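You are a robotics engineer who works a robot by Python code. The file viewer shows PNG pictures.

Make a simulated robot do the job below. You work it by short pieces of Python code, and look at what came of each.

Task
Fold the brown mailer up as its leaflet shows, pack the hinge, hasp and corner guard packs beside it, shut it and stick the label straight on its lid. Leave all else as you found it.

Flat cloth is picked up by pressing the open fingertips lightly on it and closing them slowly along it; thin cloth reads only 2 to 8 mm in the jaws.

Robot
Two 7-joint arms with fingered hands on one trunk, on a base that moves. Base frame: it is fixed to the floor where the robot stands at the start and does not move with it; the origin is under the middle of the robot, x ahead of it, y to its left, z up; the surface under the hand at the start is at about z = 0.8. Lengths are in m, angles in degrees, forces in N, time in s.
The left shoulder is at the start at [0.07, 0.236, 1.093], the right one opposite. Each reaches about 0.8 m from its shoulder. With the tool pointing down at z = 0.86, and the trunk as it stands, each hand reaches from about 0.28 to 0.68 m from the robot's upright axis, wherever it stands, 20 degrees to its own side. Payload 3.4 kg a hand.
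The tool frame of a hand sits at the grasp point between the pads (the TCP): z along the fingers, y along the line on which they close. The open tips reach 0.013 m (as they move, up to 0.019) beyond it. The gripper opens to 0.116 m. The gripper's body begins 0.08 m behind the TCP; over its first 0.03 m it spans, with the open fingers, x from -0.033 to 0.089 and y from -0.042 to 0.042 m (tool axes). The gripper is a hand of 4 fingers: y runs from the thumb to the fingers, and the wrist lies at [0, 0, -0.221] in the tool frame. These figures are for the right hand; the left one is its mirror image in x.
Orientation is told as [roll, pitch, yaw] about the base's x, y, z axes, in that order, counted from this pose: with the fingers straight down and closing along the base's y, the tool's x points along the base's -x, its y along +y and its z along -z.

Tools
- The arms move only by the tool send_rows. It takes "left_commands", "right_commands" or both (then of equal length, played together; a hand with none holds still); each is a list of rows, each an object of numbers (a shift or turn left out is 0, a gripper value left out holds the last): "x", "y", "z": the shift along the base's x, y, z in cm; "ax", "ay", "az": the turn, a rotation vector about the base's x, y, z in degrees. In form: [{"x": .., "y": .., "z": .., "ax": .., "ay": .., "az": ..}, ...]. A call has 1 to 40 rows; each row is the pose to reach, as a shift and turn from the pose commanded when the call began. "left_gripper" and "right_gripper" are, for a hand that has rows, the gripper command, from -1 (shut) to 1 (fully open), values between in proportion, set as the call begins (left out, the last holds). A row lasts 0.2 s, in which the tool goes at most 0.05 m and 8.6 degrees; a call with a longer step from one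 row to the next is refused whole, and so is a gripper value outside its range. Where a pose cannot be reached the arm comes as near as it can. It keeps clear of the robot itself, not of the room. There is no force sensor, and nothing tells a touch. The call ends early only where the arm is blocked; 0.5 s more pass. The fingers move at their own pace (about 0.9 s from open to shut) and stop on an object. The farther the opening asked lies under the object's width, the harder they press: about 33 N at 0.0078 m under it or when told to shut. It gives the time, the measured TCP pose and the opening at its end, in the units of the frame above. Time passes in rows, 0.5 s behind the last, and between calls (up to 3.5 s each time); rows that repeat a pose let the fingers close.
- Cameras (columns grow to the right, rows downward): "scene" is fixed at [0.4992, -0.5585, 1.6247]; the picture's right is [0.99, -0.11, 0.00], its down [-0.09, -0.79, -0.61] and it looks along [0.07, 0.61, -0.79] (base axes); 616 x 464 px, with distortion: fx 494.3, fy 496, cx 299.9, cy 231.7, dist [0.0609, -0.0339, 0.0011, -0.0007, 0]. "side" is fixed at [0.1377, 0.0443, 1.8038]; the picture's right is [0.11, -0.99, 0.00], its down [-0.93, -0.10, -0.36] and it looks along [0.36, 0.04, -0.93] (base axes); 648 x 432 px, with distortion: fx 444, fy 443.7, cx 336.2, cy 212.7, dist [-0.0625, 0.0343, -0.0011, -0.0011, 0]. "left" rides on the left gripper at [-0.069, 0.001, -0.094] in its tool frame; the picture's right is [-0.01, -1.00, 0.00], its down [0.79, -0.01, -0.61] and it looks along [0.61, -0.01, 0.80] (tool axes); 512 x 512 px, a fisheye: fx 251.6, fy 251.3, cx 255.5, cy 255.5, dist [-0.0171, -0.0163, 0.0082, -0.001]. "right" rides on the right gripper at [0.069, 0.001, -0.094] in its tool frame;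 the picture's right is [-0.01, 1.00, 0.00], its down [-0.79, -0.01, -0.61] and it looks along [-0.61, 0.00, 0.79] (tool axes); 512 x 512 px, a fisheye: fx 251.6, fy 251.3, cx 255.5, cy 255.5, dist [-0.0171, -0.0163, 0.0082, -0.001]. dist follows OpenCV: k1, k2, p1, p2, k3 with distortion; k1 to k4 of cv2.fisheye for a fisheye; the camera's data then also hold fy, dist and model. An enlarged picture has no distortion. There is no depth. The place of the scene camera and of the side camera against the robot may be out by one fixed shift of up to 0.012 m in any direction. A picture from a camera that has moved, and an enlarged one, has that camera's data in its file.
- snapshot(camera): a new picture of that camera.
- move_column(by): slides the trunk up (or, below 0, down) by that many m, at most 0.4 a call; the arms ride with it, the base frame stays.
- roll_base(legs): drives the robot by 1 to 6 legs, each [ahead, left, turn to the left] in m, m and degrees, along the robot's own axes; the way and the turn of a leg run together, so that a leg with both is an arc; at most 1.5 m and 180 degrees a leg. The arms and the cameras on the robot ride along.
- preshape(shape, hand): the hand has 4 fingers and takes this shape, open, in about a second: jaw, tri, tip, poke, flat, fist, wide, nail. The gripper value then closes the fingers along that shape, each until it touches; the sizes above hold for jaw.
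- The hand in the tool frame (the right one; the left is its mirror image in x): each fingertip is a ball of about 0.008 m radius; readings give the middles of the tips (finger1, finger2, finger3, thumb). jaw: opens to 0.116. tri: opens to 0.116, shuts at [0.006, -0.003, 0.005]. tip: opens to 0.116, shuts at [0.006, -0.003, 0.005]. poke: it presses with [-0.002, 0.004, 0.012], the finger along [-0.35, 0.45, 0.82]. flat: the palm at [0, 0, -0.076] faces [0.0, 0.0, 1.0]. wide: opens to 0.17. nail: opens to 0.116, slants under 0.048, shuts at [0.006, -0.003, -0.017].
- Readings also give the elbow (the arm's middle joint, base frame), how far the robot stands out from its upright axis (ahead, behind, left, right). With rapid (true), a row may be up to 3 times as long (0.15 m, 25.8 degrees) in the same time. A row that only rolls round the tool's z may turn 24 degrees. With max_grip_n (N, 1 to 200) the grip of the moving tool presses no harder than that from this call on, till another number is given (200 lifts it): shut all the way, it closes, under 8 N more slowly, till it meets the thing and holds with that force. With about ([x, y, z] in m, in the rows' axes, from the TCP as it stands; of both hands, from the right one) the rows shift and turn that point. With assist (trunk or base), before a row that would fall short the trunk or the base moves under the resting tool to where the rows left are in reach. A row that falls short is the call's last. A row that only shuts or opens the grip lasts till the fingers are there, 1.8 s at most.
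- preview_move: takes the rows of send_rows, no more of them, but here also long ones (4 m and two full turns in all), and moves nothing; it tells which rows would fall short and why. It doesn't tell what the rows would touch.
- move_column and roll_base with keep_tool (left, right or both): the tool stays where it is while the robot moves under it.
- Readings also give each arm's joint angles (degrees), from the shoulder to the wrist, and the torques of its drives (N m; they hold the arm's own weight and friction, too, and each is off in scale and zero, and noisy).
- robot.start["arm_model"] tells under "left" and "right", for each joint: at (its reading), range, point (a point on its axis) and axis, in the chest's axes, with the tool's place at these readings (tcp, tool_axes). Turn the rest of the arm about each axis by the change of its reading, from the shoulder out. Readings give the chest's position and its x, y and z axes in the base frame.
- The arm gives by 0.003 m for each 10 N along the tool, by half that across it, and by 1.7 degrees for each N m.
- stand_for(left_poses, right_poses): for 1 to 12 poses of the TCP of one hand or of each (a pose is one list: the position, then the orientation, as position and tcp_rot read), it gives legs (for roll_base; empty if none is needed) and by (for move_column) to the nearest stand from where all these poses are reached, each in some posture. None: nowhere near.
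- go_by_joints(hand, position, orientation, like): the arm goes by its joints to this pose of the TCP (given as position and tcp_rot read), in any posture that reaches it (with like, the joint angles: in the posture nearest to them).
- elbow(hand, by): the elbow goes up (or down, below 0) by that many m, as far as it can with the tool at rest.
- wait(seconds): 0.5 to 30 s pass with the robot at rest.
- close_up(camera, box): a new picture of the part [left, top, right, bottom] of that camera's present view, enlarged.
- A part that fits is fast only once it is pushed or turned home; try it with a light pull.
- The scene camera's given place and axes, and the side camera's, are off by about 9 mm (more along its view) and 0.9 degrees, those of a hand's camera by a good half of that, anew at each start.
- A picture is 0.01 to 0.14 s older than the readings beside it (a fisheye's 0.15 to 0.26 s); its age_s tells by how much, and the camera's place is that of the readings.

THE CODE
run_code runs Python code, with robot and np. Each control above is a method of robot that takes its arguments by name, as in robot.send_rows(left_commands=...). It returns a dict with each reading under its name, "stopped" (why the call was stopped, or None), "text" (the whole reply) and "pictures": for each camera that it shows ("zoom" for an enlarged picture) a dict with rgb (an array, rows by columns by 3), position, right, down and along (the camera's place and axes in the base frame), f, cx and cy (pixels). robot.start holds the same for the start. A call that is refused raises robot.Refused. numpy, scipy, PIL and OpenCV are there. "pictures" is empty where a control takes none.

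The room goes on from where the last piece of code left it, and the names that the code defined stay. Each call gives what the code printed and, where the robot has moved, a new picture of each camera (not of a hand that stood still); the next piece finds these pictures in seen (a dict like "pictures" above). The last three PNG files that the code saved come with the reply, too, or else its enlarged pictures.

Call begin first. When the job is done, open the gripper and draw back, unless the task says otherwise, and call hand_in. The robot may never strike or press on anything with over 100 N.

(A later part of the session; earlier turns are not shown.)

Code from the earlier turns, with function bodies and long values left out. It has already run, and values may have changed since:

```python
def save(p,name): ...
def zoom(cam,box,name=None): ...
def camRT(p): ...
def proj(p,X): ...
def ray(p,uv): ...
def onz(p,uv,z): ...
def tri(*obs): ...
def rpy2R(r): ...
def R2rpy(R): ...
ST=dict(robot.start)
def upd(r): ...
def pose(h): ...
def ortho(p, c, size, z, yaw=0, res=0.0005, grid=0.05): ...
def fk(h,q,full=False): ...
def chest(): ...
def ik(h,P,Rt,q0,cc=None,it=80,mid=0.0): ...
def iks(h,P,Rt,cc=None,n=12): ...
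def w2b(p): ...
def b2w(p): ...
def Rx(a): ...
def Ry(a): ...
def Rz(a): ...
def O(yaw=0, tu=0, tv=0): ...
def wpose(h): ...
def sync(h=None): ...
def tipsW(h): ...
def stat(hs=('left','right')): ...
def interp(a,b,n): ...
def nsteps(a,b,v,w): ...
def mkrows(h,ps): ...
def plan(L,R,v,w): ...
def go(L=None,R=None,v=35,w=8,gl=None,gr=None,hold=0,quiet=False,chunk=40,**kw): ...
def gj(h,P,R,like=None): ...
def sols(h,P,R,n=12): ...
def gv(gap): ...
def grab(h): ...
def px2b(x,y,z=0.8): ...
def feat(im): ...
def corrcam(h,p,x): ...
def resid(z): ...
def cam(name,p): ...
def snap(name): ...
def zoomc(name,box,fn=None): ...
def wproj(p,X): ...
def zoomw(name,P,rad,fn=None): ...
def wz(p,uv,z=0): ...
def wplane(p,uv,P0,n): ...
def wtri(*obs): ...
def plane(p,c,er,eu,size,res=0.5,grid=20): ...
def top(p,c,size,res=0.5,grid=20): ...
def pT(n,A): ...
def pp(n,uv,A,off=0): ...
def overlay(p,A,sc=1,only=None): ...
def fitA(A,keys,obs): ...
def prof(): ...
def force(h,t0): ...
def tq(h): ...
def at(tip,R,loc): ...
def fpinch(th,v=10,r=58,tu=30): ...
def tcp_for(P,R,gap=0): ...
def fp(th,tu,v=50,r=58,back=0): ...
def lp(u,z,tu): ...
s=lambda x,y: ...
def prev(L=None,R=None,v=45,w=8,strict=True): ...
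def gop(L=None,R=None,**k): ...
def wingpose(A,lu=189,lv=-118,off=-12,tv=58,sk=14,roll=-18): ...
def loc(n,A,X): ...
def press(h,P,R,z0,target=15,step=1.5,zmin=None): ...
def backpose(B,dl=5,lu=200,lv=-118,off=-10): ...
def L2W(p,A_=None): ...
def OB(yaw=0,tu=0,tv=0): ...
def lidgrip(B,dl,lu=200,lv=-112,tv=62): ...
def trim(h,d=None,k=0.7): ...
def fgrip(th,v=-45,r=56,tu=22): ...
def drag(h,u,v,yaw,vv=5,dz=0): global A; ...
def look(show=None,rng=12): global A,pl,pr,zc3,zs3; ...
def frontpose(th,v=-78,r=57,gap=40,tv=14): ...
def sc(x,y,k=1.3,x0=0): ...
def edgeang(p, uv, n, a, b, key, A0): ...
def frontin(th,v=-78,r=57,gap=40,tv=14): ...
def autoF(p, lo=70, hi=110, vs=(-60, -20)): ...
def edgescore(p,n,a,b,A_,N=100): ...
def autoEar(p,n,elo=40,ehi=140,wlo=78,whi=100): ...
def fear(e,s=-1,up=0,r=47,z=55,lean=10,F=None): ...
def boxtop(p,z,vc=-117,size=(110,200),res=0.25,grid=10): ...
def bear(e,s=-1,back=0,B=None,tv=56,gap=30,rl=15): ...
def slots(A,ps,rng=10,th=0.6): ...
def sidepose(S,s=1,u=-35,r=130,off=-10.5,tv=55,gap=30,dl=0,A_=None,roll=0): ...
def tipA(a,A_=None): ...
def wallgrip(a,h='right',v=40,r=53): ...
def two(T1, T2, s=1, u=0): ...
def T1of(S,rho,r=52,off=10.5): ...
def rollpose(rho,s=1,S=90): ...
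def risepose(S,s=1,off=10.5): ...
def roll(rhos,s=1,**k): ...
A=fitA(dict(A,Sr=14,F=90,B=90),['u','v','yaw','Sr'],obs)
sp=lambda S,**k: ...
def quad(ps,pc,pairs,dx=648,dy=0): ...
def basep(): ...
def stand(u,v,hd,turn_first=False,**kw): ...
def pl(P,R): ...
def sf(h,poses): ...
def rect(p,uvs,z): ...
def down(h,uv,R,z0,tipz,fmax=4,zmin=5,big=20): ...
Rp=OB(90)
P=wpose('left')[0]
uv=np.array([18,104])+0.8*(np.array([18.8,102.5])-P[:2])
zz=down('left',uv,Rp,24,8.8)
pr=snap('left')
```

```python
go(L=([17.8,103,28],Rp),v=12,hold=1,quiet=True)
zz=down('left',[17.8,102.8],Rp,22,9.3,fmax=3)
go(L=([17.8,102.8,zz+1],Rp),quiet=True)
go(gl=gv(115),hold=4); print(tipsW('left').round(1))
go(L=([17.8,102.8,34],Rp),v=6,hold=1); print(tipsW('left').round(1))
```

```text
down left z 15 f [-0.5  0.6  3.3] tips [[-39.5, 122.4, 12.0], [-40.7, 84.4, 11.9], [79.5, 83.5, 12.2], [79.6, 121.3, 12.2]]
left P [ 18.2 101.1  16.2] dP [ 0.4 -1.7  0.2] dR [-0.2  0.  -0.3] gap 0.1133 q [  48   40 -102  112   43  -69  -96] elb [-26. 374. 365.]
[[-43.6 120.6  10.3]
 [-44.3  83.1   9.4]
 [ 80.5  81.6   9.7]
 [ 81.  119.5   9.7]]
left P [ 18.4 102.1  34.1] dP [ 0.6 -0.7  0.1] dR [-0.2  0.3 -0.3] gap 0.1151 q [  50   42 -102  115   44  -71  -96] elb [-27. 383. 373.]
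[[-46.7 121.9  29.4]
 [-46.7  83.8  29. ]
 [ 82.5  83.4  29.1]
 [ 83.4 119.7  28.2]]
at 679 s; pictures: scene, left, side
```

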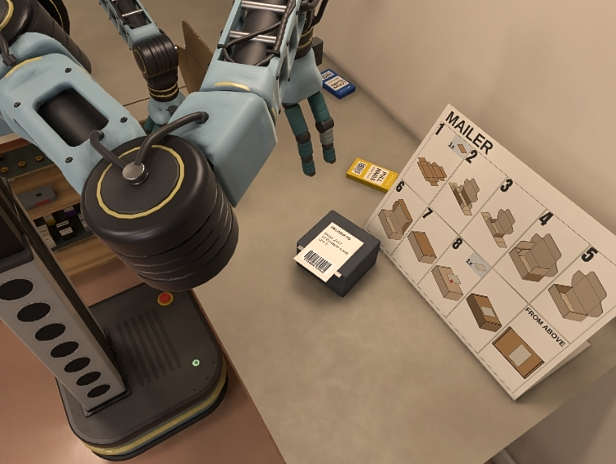

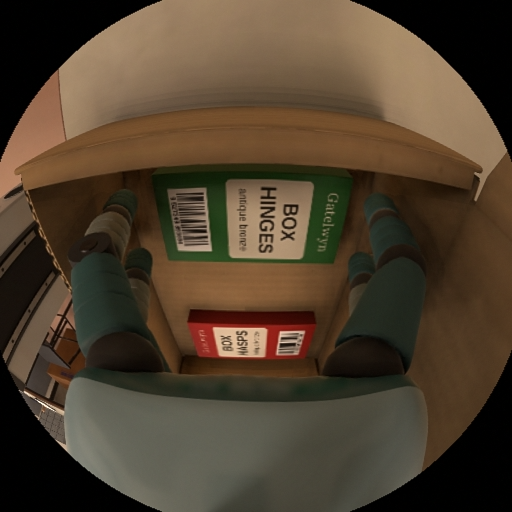

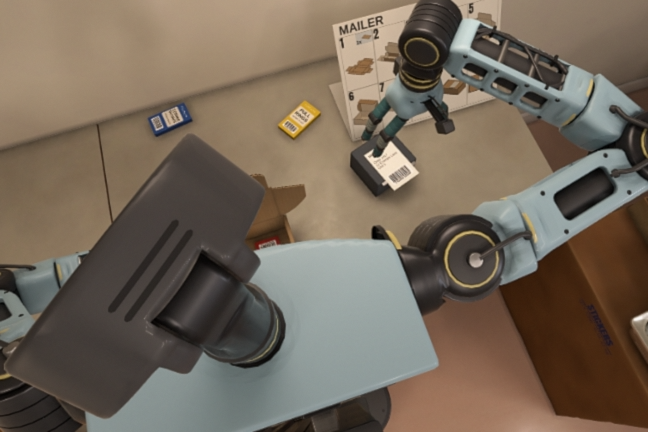

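```python
go(gl=gv(85),hold=2,quiet=True)
go(L=([14,103,125],Rp),v=20,hold=1)
pr=snap('left'); zl=zoomc('left',[140,110,370,340],'z1.png')
save(top(zl,[18,40,13],(260,180),0.25,10),'z2.png')
```

```text
left P [ 12.7 101.1 125.9] dP [-1.3 -1.9  0.9] dR [-0.2  0.2 -0.3] gap 0.0847 q [ 56  47 -96 131  52 -82 -92] elb [-22. 403. 402.]
at 682 s; pictures: scene, left, side, z1.png, z2.png
```

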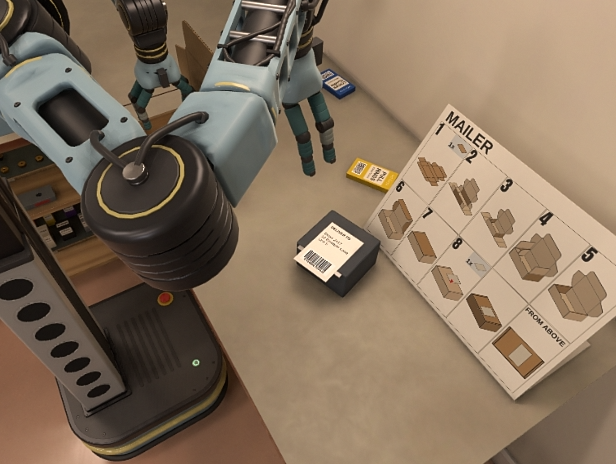

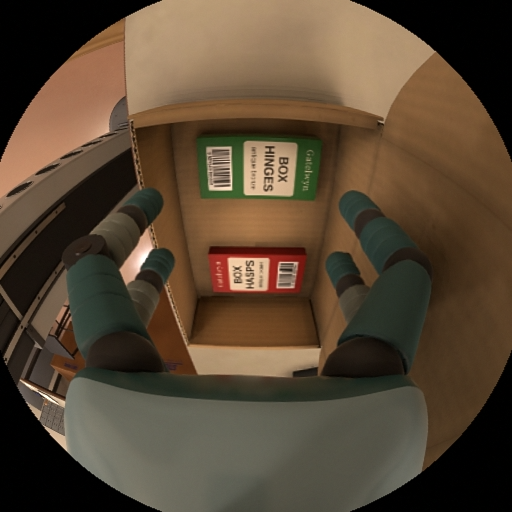

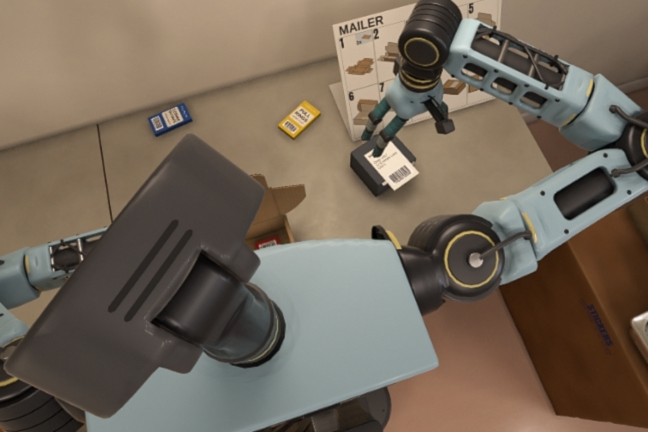

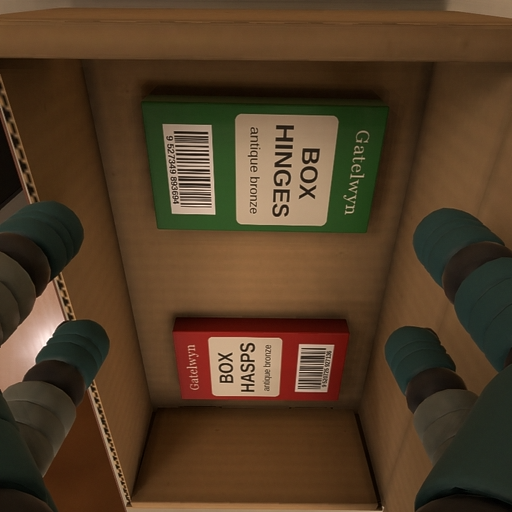

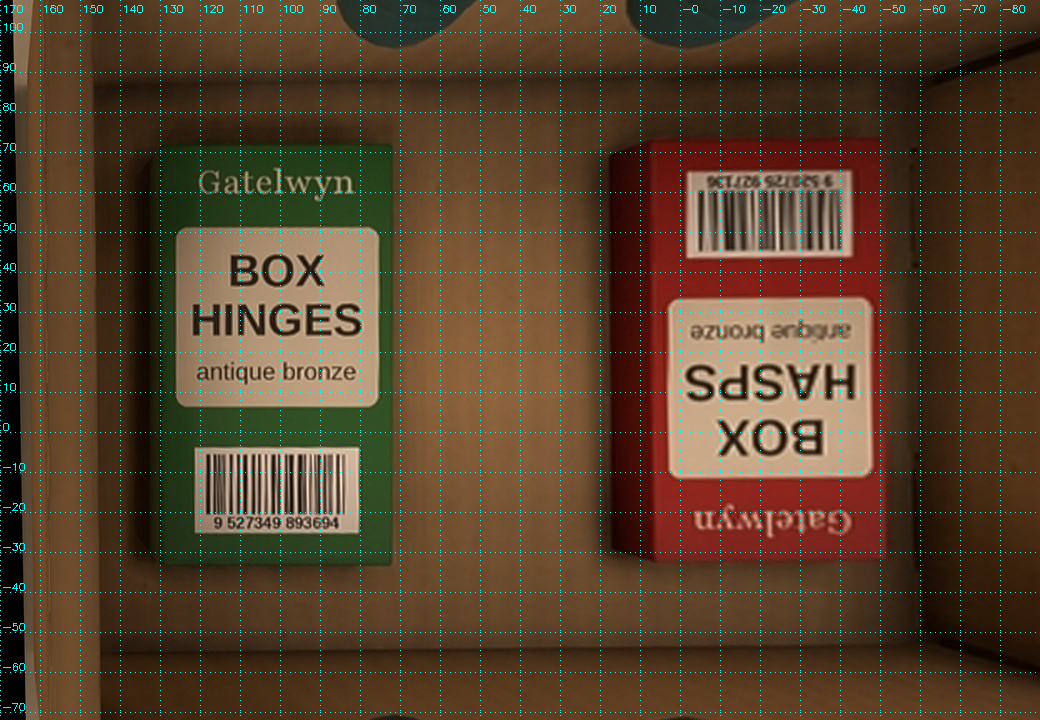

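```python
gop(L=[([10,103,135],Rp),([8,330,140],Rp),([70,360,220],O(130)),([75,320,380],O(200))],v=35)
go(gl=1,quiet=True)
stand(-341,50,-60)
print(b2w(ST['chest position']).round())
```

```text
left P [ 74.1 319.5 381.4] dP [-0.9 -0.5  1.4] dR [ 0.1 -0.4 -0.1] gap 0.0847 q [  78   90  -60  130  101 -103  -28] elb [-165.  492.  526.]
base [-338.3   52.9  -61.5] time_s: 691.8 | left_position: [0.4986, 0.2022, 1.1806] | left_tcp_rot: [0.1, 0.3, 163.6] | left_finger_gap: 0.1151 | left_shape: jaw | left_fingertips: [[-0.0195, 0.0657
left P [117.2 -82.6 380.6] dP [0. 0. 0.] dR [0. 0. 0.] gap 0.1151 q [  78   90  -60  130  102 -104  -28] elb [157. 210. 526.]
right P [-443.1 -388.5  360.1] dP [0. 0. 0.] dR [0. 0. 0.] gap 0.116 q [111  86 -98 134 100 -99 -52] elb [-732. -291.  531.]
[-338.   51.  516.]
at 692 s; pictures: scene, right, left, side
```

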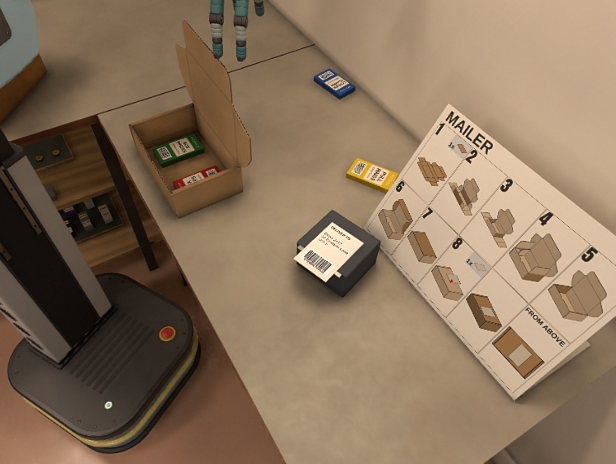

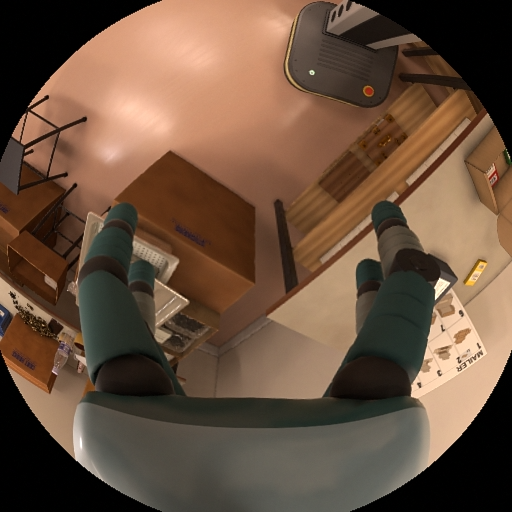

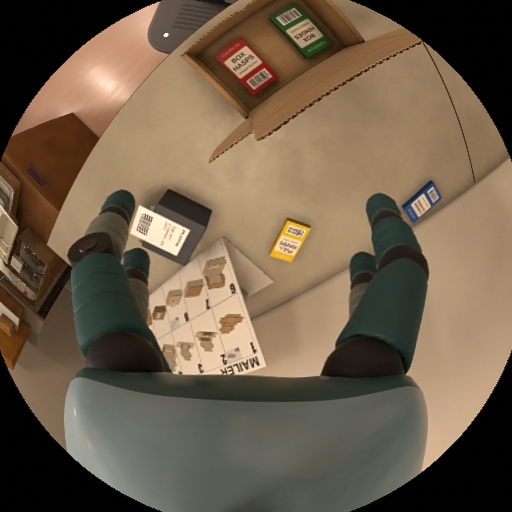

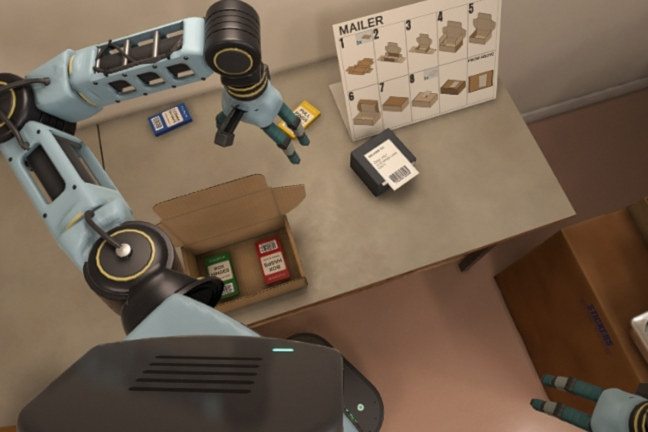

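```python
upd(robot.move_column(by=-0.03)); sync()
Rb=O(189,25)
gop(L=[([280,50,330],O(170,10)),([420,135,200],Rb),([445,135,100],Rb)],hold=1)
zl=zoomw('left',[480,135,10],95,'z1.png')
for tu in (15,20,25,30):
    print(tu, prev(L=([476,135,15],O(189,tu)),strict=False))
```

```text
left P [442.9 135.6  98.5] dP [-2.1  0.6 -1.5] dR [ 0.4 -0.1 -0.1] gap 0.1151 q [  66   98 -107   78   78  -33  -26] elb [133. 252. 484.]
15 True
20 True
25 True
30 True
at 698 s; pictures: scene, right, left, side, z1.png
```

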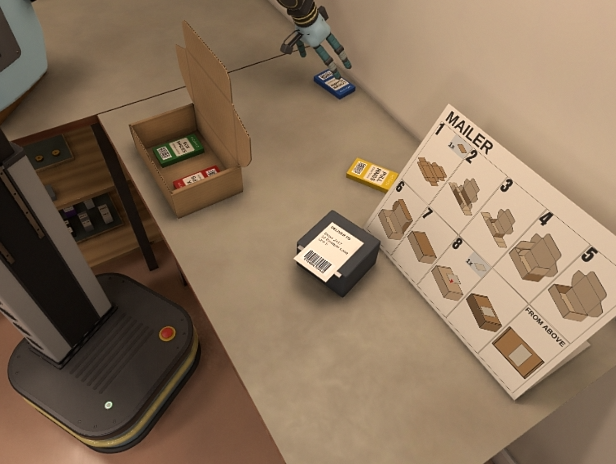

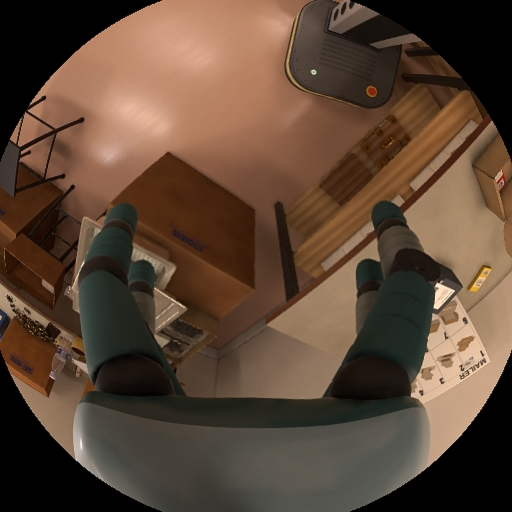

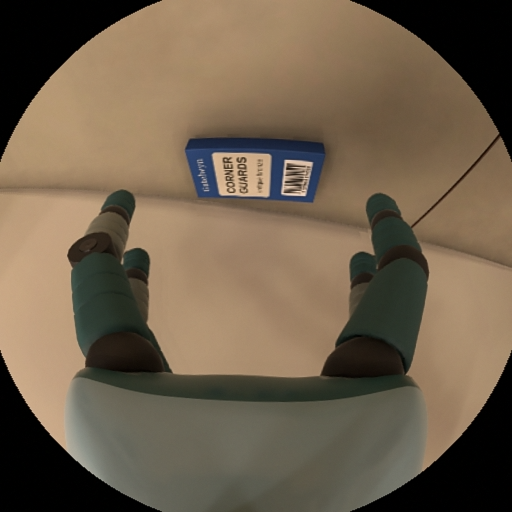

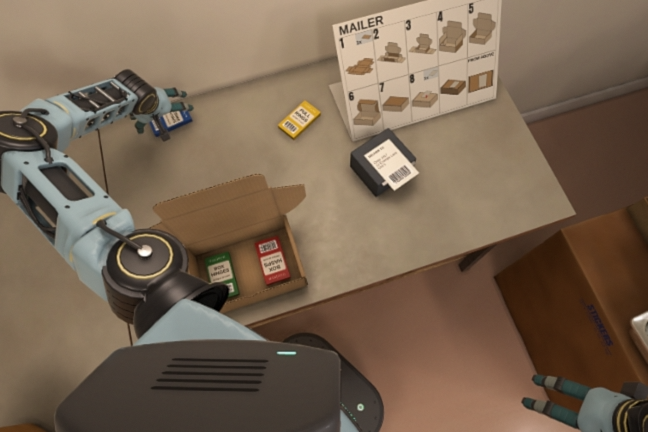

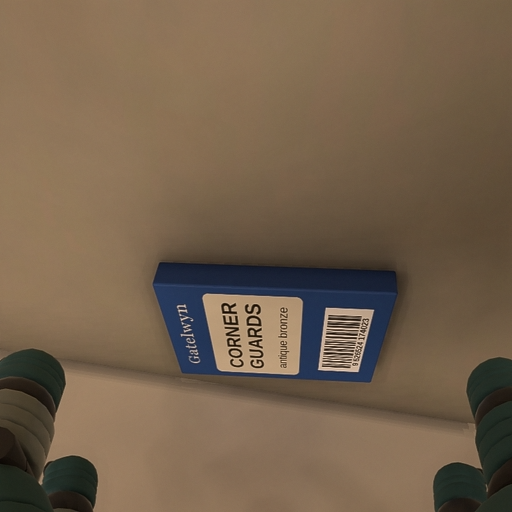

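```python
c,a,C=rect(zl,[(153,283),(397,294),(371,382),(182,373)],10); print(C.round(1))
print(wz(zl,(160,263),-2.7).round(1),wz(zl,(395,272),-2.7).round(1))
print('wall',[wz(zl,uv,-2.7).round(1) for uv in [(70,362),(250,390),(465,424)]])
for tu in (3,6,9,12):
    print(tu, prev(L=([c[0]-3,c[1],15],Rz(9)@O(180,tu)),strict=False))
```

```text
z 10 c [488.1 140.6  10. ] L 106.0 W 58.3 dir 99.9 10.1
[[468.2  83.5  10. ]
 [450.5 187.6  10. ]
 [507.4 198.1  10. ]
 [526.2  93.3  10. ]]
[467.6  84.   -2.7] [449.5 187.1  -2.7]
wall [array([549.1,  22.1,  -2.7]), array([548.1, 133.3,  -2.7]), array([547.5, 281.2,  -2.7])]
PREVIEW(3): left hand would fall short: row 3 (row 3: the arm is stretched; short by 0.028 m and 7.0 degrees; the last pose is in reach with the trunk moved by -0.15 m; with assist the robot looks for a place from which the rows are in reach)
3 False
PREVIEW(3): left hand would fall short: row 3 (row 3: the arm is stretched; short by 0.025 m and 5.0 degrees; the last pose is in reach with the trunk moved by -0.1 m; with assist the robot looks for a place from which the rows are in reach)
6 False
PREVIEW(3): left hand would fall short: row 3 (row 3: the arm is stretched; short by 0.018 m and 3.0 degrees; the last pose is in reach with the trunk moved by -0.1 m; with assist the robot looks for a place from which the rows are in reach)
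9 False
PREVIEW(3): left hand would fall short: row 3 (row 3: the arm is stretched; short by 0.012 m and 2.0 degrees; the last pose is in reach with the trunk moved by -0.05 m; with assist the robot looks for a place from which the rows are in reach)
12 False
at 698 s; pictures: scene, side
```

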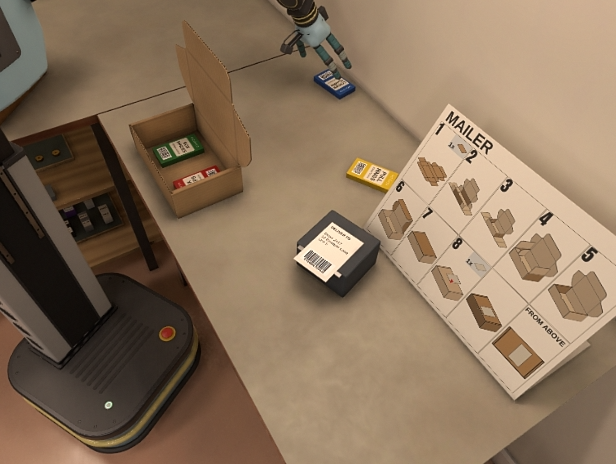

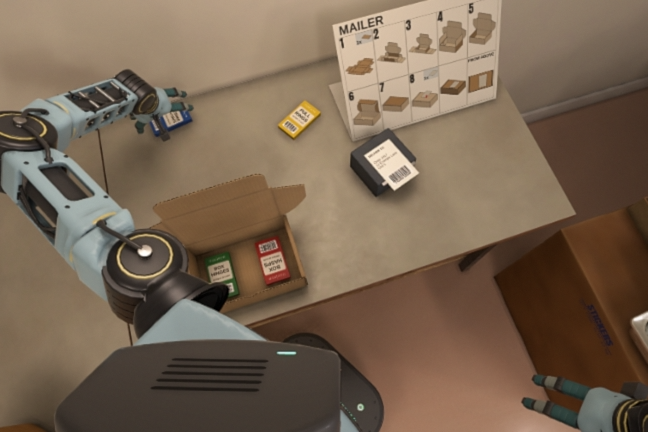

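```python
Rb=Rz(9.9)@O(180,25); d10=np.array([np.cos(np.radians(9.9)),np.sin(np.radians(9.9)),0])
tip=np.array([c[0],c[1],26])-10*d10
Pb=at(tip,Rb,[-19,0,5]); Pb=Pb[0] if isinstance(Pb,tuple) else Pb; print(Pb)
gop(L=[(Pb+np.array([-12,-2,30]),Rb),(Pb,Rb)],v=15,hold=2); print(tipsW('left').round(1))
zl=zoomc('left',[70,100,440,370],'z1.png'); zs=zoomw('scene',[488,140,20],110,'z2.png')
```

```text
[493.0983 141.5263  38.5613]
left P [493.8 144.2  37.5] dP [ 0.7  2.7 -1.1] dR [ 0.2  0.  -0.1] gap 0.1151 q [  54   76 -109   44  107  -28  -47] elb [160. 169. 428.]
[[489.8  76.9  24.2]
 [524.3  82.4  40.9]
 [501.1 211.8  41. ]
 [467.  205.9  26.5]]
at 700 s; pictures: scene, left, side, z1.png, z2.png
```

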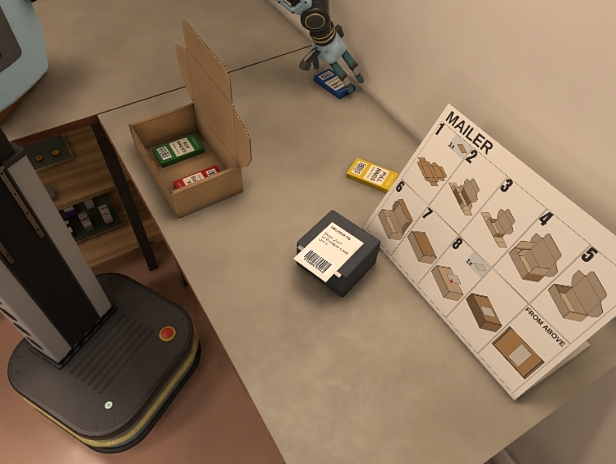

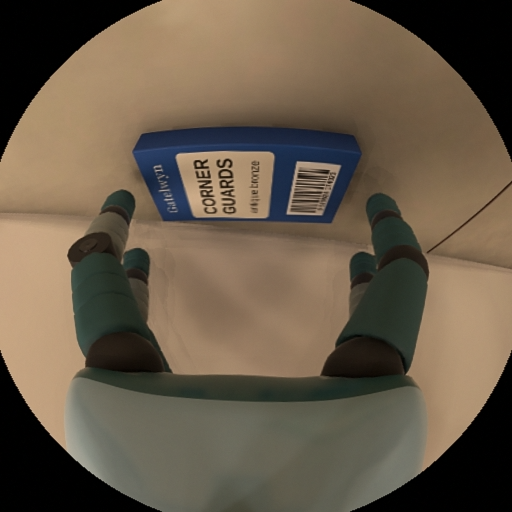

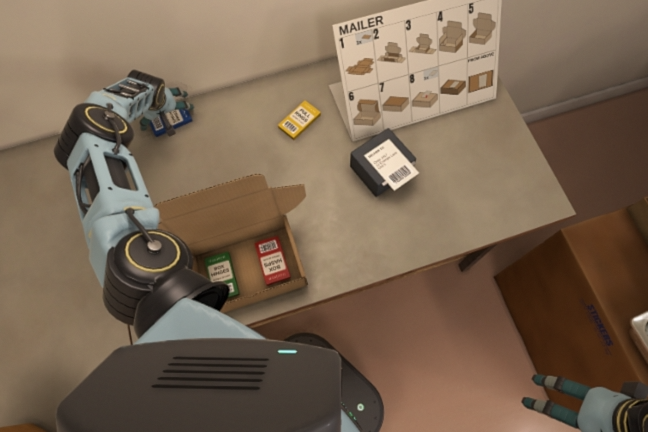

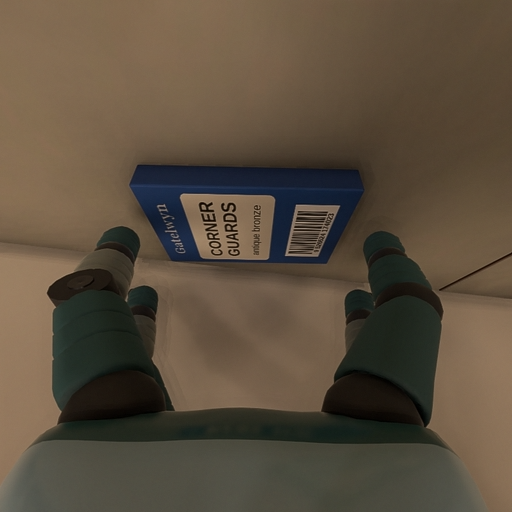

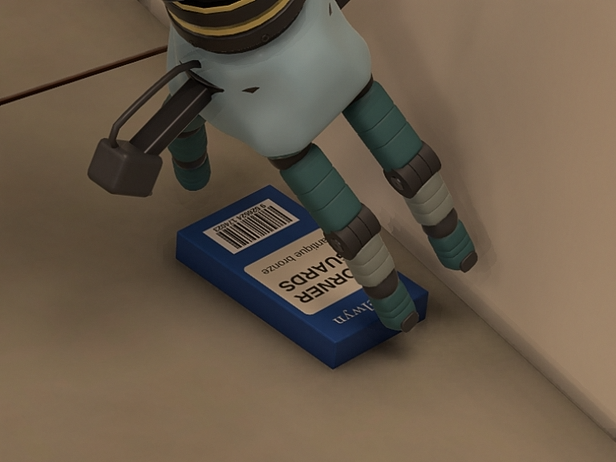

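```python
c2,a2,C=rect(zl,[(129,184),(364,191),(327,263),(171,261)],10); print(C.round(1))
print('wall',[wz(zl,uv,-2.7).round(1) for uv in [(10,243),(75,252),(480,294)]])
print('scene',[wz(zs,uv,10).round(1) for uv in [(176,233),(334,345),(427,290),(270,185)]], wz(zs,(560,385),-2.7).round(1))
```

```text
z 10 c [486. 141.  10.] L 105.3 W 57.9 dir 99.9 9.9
[[466.1  84.4  10. ]
 [449.  187.6  10. ]
 [505.  198.1  10. ]
 [524.   93.9  10. ]]
wall [array([543.5, -17.6,  -2.7]), array([545.9,  21.5,  -2.7]), array([541.3, 382. ,  -2.7])]
scene [array([444.8, 182.8,  10. ]), array([461.2,  79.4,  10. ]), array([518.8,  90.9,  10. ]), array([501.6, 192. ,  10. ])] [541.3  19.6  -2.7]
at 700 s; pictures: none, as the robot has not moved
```

```python
tip=np.array([485.5,139.5,26])-12*d10
Pb=at(tip,Rb,[-19,0,5])[0]
go(L=(Pb+np.array([-0.5,-2,0]),Rb),hold=1); print(tipsW('left').round(1))
tm=tipsW('left')[[0,3]].mean(0); uvb=Pb[:2]+np.array([-0.5,-2])+0.7*(tip[:2]-tm[:2]); print(uvb)
zb=down('left',uvb,Rb,32,6.3,zmin=14)
zs=zoomw('scene',[488,140,20],110,'z2.png')
```

```text
left P [487.8 140.   37.9] dP [-0.3  1.9 -0.7] dR [ 0.3 -0.1 -0.2] gap 0.1151 q [  56   77 -110   47  103  -28  -42] elb [160. 173. 430.]
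[[483.7  72.7  24.4]
 [518.2  78.1  41.2]
 [495.1 207.6  41.5]
 [461.  201.7  27. ]]
[488.9567 138.2201]
down left z 17 f [2.7 0.2 5. ] tips [[484.0, 71.4, 7.7], [517.7, 77.0, 24.0], [494.2, 206.8, 23.0], [461.5, 201.9, 7.7]]
at 707 s; pictures: scene, left, side, z2.png
```

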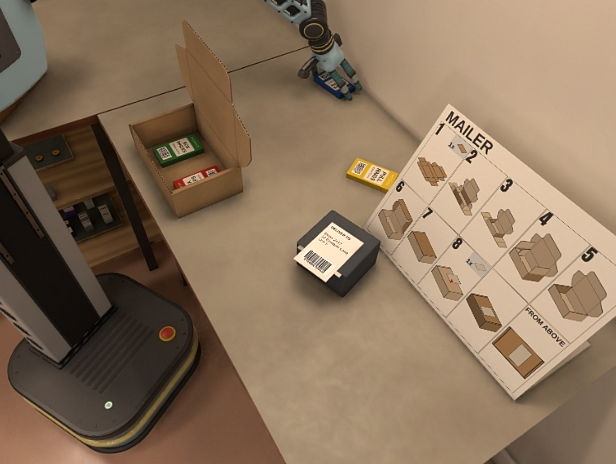

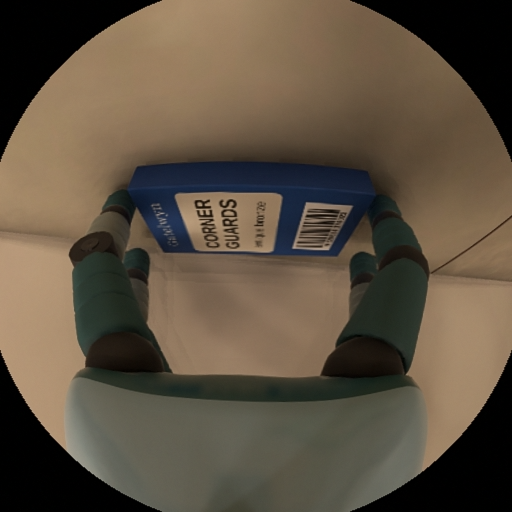

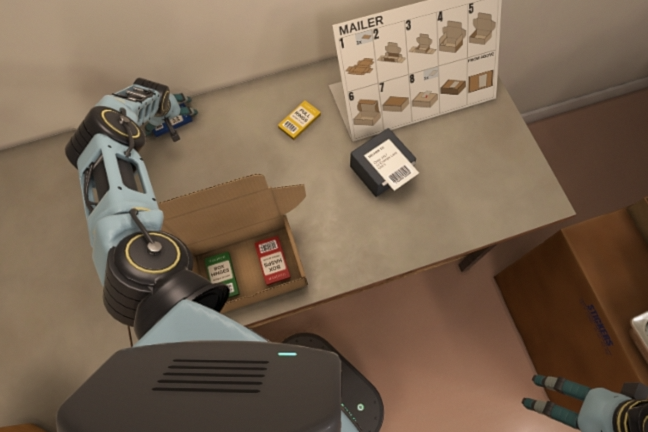

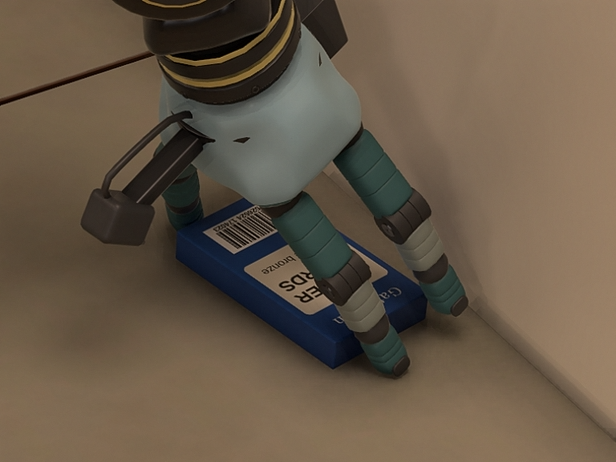

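```python
go(L=([uvb[0],uvb[1],zb+2],Rb),quiet=True)
go(gl=gv(96),hold=4,max_grip_n=10); print(tipsW('left').round(1))
go(L=([uvb[0]-25,uvb[1],zb+3.5],Rb),v=6,hold=1); print(tipsW('left').round(1))
```

```text
left P [488.4 140.8  20.9] dP [-0.6  2.6  1.9] dR [ 0.2 -0.2 -0. ] gap 0.0986 q [  54   72 -115   40  114  -25  -49] elb [161. 159. 413.]
[[483.3  80.4   7.8]
 [516.9  97.4  21.6]
 [500.3 190.5  22.5]
 [464.6 194.9   8.6]]
left P [462.5 139.4  20.5] dP [-1.5  1.1 -0. ] dR [ 0.1 -0.2 -0.1] gap 0.0967 q [  62   79 -121   55   95  -23  -30] elb [161. 177. 438.]
[[457.3  78.9   7.5]
 [489.9  95.6  23.2]
 [474.3 189.   22. ]
 [438.7 193.5   8.1]]
at 710 s; pictures: scene, left, side
```

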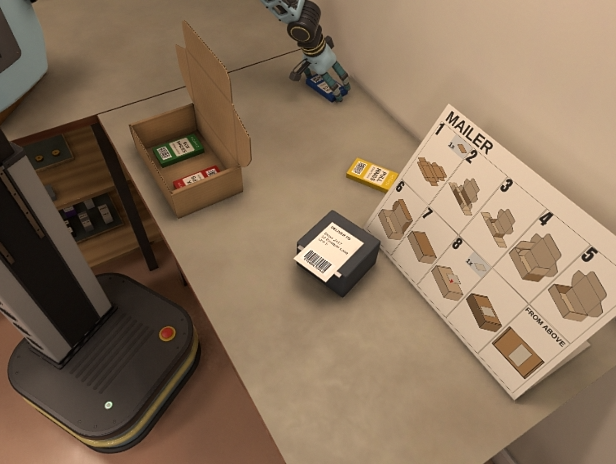

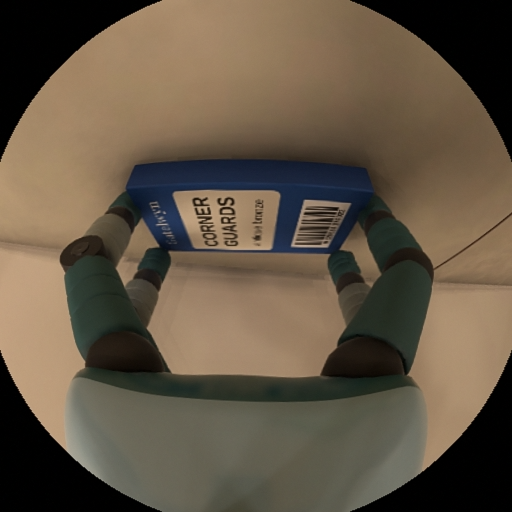

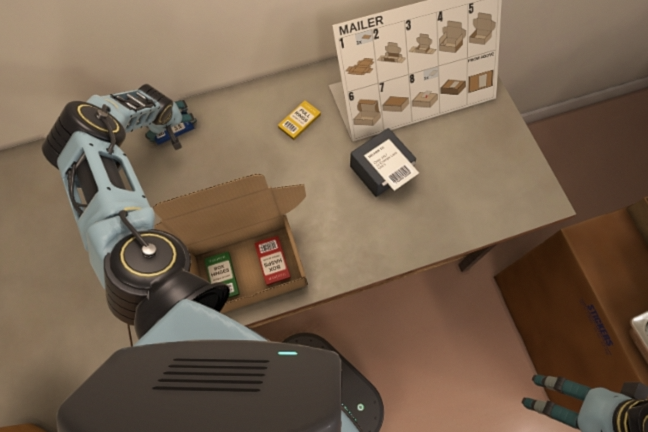

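```python
gop(L=([365,150,zb+4.5],Rb),v=10,hold=1); print(tipsW('left').round(1))
go(gl=1,hold=4,quiet=True)
go(L=([360,150,50],Rb),v=8,quiet=True)
Rg=O(189.9)
gop(L=([358,149,60],Rg),hold=1)
zl=zoomc('left',[110,100,400,340],'z1.png')
```

```text
left P [362.5 149.6  21.4] dP [-2.5 -0.4 -0.1] dR [ 0.3 -0.2 -0.1] gap 0.0984 q [  64   96 -121   88   48  -29   12] elb [136. 247. 476.]
[[357.4  89.2   8.2]
 [391.  105.6  22.4]
 [374.4 199.2  23.1]
 [337.5 204.3   9.5]]
left P [356.6 149.6  59.5] dP [-1.4  0.6 -0.5] dR [ 0.2 -0.1  0.1] gap 0.1155 q [  66   96 -112   72  110  -48  -50] elb [139. 244. 476.]
at 718 s; pictures: scene, left, side, z1.png
```

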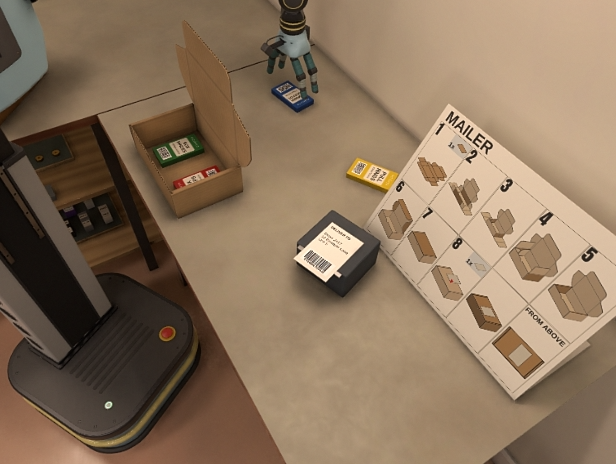

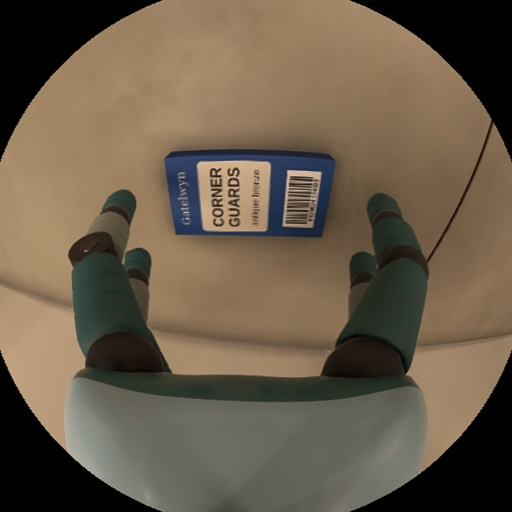

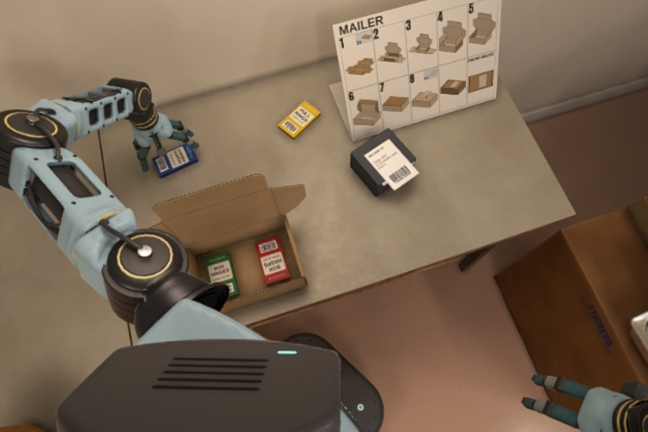

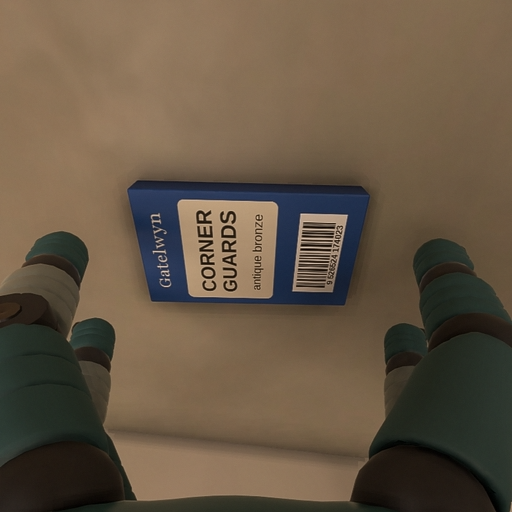

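```python
c,a,C=rect(zl,[(127,190),(370,195),(345,305),(151,301)],10)
Rg=O(a+90)
gop(L=([c[0],c[1],30],Rg),v=12,hold=2); P=wpose('left')[0]
uvb=c[:2]+0.7*(c[:2]-P[:2])
zb=down('left',uvb,Rg,20,6.3)
```

```text
z 10 c [357.8 149.8  10. ] L 105.8 W 57.7 dir 100.1 10.2
left P [357.6 150.1  29. ] dP [-0.2  0.3 -1. ] dR [ 0.2 -0.1 -0.1] gap 0.1155 q [  63   90 -116   67  117  -43  -54] elb [151. 223. 464.]
down left z 9 f [0.8 0.9 0.7] tips [[348.8, 82.6, 6.7], [386.4, 87.9, 5.2], [363.8, 218.5, 7.0], [326.9, 211.9, 5.3]]
at 726 s; pictures: scene, left, side
```

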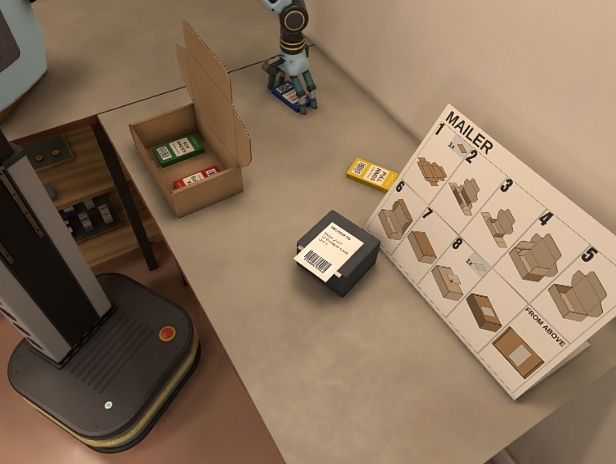

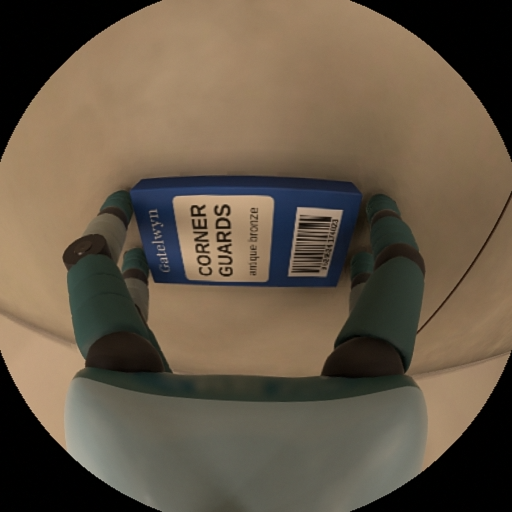

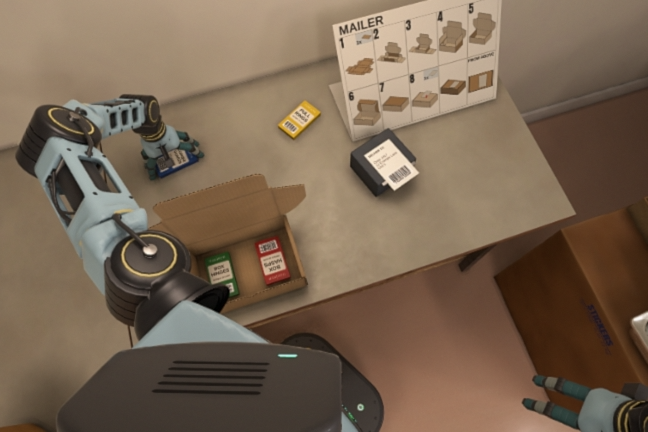

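```python
go(L=([uvb[0],uvb[1],zb+0.8],Rg),quiet=True)
go(gl=gv(90),hold=4,max_grip_n=15)
go(L=([uvb[0],uvb[1],50],Rg),v=8,hold=1)
gop(L=[([260,330,70],O(170))],v=20,hold=1)
```

```text
left P [357.4 150.7  13.4] dP [-0.5  1.1  3.6] dR [ 0.1 -0.2 -0.1] gap 0.1027 q [  60   87 -117   63  123  -40  -57] elb [154. 208. 453.]
left P [358.8 151.2  51.3] dP [0.8 1.6 1.3] dR [ 0.2 -0.2 -0.1] gap 0.103 q [  64   94 -112   71  112  -46  -51] elb [142. 236. 475.]
left P [260.1 330.4  71.9] dP [0.1 0.4 1.9] dR [ 0.   0.2 -0. ] gap 0.103 q [  66  122 -124   84  118  -39  -94] elb [ 60. 324. 522.]
at 732 s; pictures: scene, left, side
```

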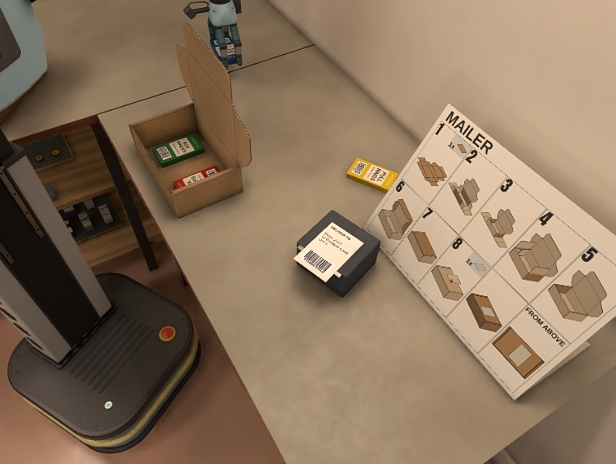

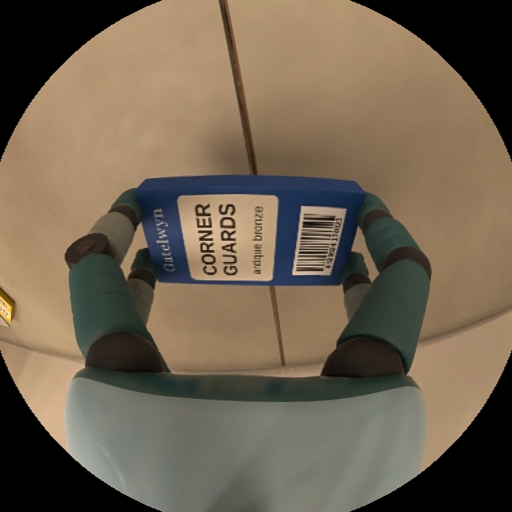

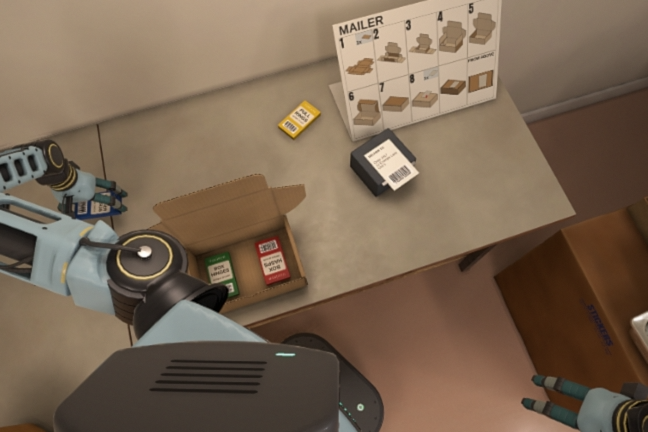

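```python
gop(L=([180,350,90],O(175)),v=20)
stand(-338,42,0,turn_first=True,keep_tool='left')
print(b2w(ST['chest position']).round())
```

```text
left P [178.6 352.5  91.9] dP [-1.4  2.5  1.9] dR [-0.2 -0.1 -0. ] gap 0.1039 q [  58  135 -125  102  114  -32  -89] elb [ 10. 345. 563.]
base [-342.6   41.5   -1. ] time_s: 744.2 | left_position: [0.3721, 0.6228, 0.8906] | left_tcp_rot: [0.0, -0.1, -160.5] | left_finger_gap: 0.1039 | left_shape: jaw | left_fingertips: [[-0.0195, 0.05
left P [177.3 352.5  90.6] dP [0. 0. 0.] dR [0. 0. 0.] gap 0.1039 q [ 62  52 -81  80  75 -75 -66] elb [-89. 473. 400.]
right P [  -7.6 -267.4  329.8] dP [0. 0. 0.] dR [0. 0. 0.] gap 0.116 q [113  86 -99 134 101 -99 -52] elb [-238. -468.  497.]
[-337.   42.  484.]
at 744 s; pictures: scene, right, left, side
```

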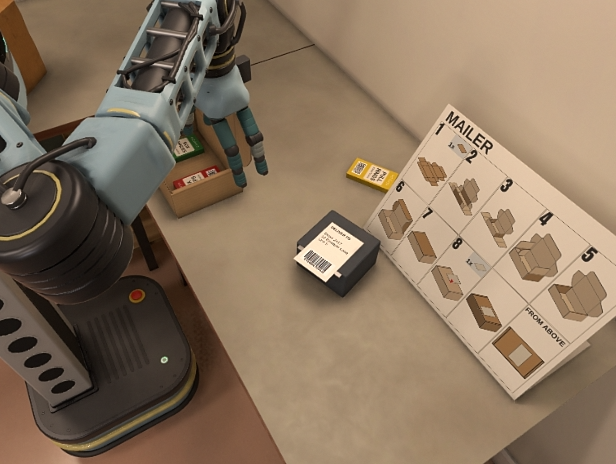

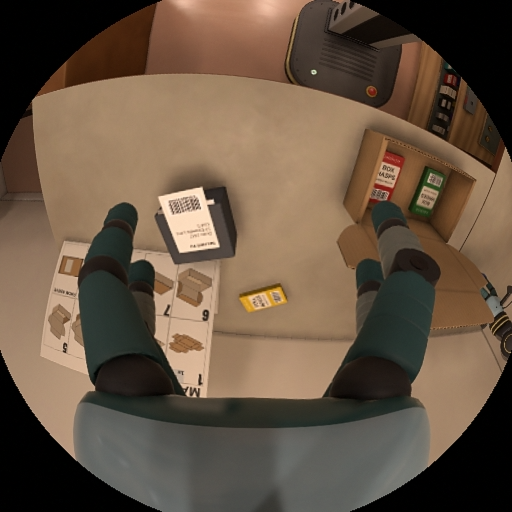

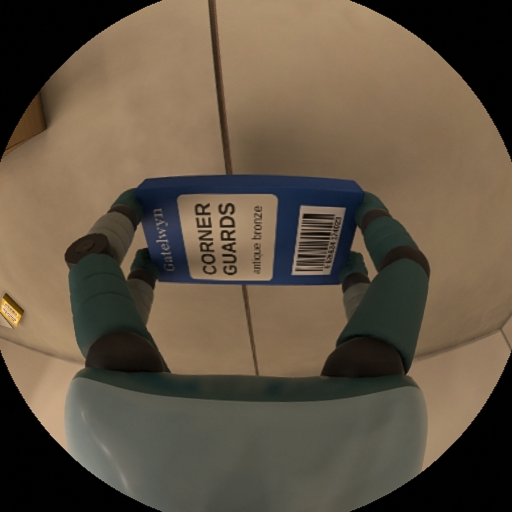

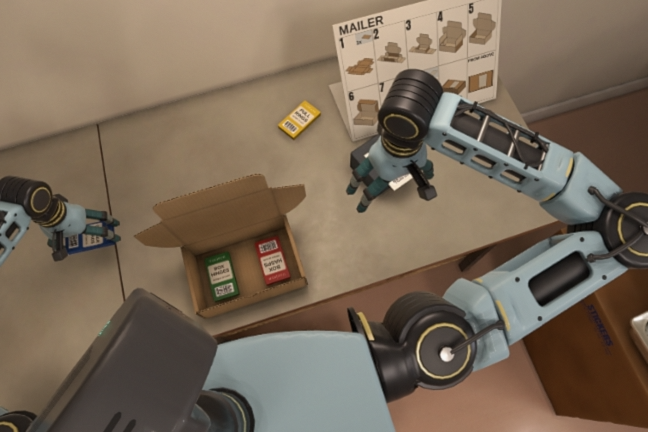

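```python
Rp=OB(90)
gop(L=[([100,350,125],O(110)),([8,330,130],Rp),([10,40,125],Rp),([18,40,92],Rp)],v=25,hold=1); print(tipsW('left').round(1))
go(L=([18,40,36],Rp),v=12,hold=2); print(tipsW('left').round(1))
zl=zoomc('left',[110,100,400,390],'z1.png')
```

```text
left P [19.2 39.1 93.2] dP [ 1.2 -0.9  1.2] dR [-0.2  0.   0.1] gap 0.1036 q [ 59  20 -90 103  60 -86 -95] elb [-34. 339. 346.]
[[-39.4  58.7  88.7]
 [-39.8  20.1  88.3]
 [ 76.2  20.1  87.5]
 [ 76.2  57.   89. ]]
left P [16.1 40.6 36.4] dP [-1.9  0.6  0.4] dR [-0.1  0.   0.1] gap 0.1036 q [ 55  19 -94  96  55 -80 -97] elb [-45. 335. 329.]
[[-42.4  60.2  32. ]
 [-42.8  21.6  31.4]
 [ 73.2  21.6  30.6]
 [ 73.2  58.5  32.3]]
at 753 s; pictures: scene, left, side, z1.png
```

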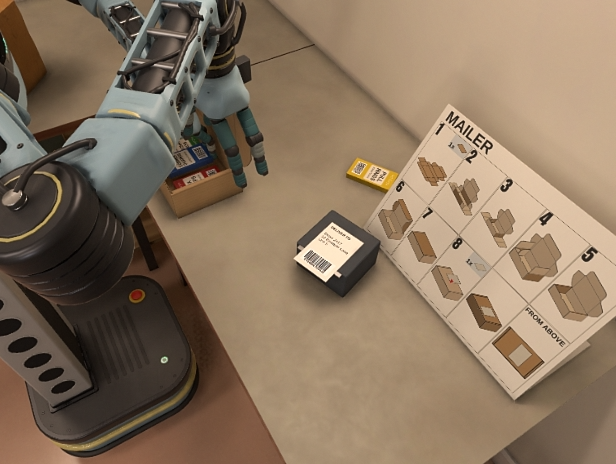

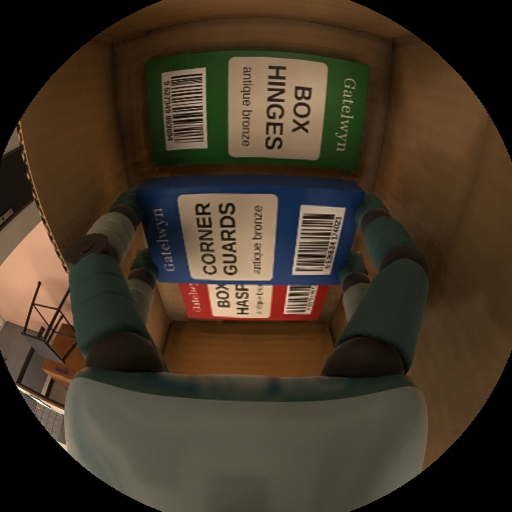

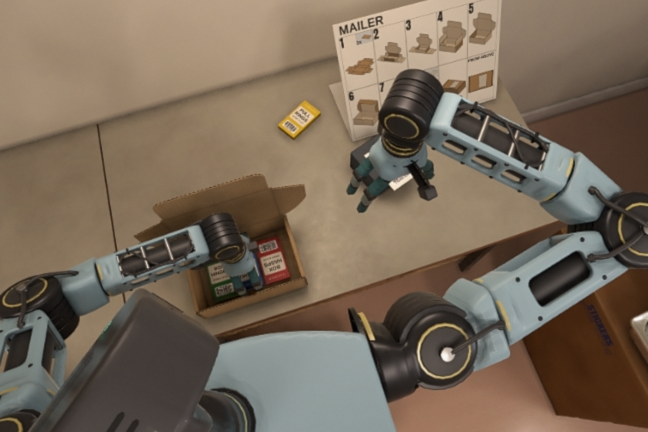

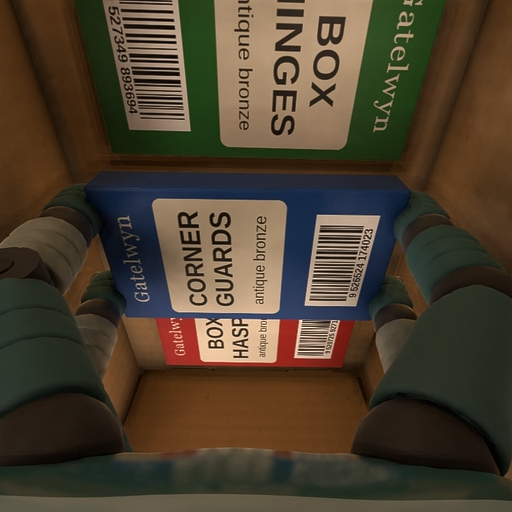

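```python
zt=wpose('left')[0][2]
for dz in (-3,-1.5): rect(zl,[(84,189),(411,193),(369,320),(126,317)],zt+dz)
print('green edge',wz(zl,(112,155),12.7).round(1),wz(zl,(402,160),12.7).round(1),'red far',wz(zl,(164,365),12.7).round(1),wz(zl,(342,368),12.7).round(1))
```

```text
z 33.39999999999999 c [16.2 39.9 33.4] L 104.4 W 57.3 dir 0.6 -89.7
z 34.89999999999999 c [16.2 41.  34.9] L 102.8 W 56.5 dir 0.6 -89.7
green edge [-33.5  72.2  12.7] [71.4 72.9 12.7] red far [-33.8 -49.9  12.7] [ 72.7 -50.1  12.7]
at 753 s; pictures: none, as the robot has not moved
```

```python
zz=down('left',[20,40.4],Rp,30,9.3,fmax=3.5)
```

```text
down left z 14 f [-0.1 -1.4  0.7] tips [[-38.6, 60.3, 10.5], [-39.0, 21.7, 10.1], [77.0, 21.7, 9.3], [77.0, 58.6, 10.8]]
at 758 s; pictures: scene, left, side
```

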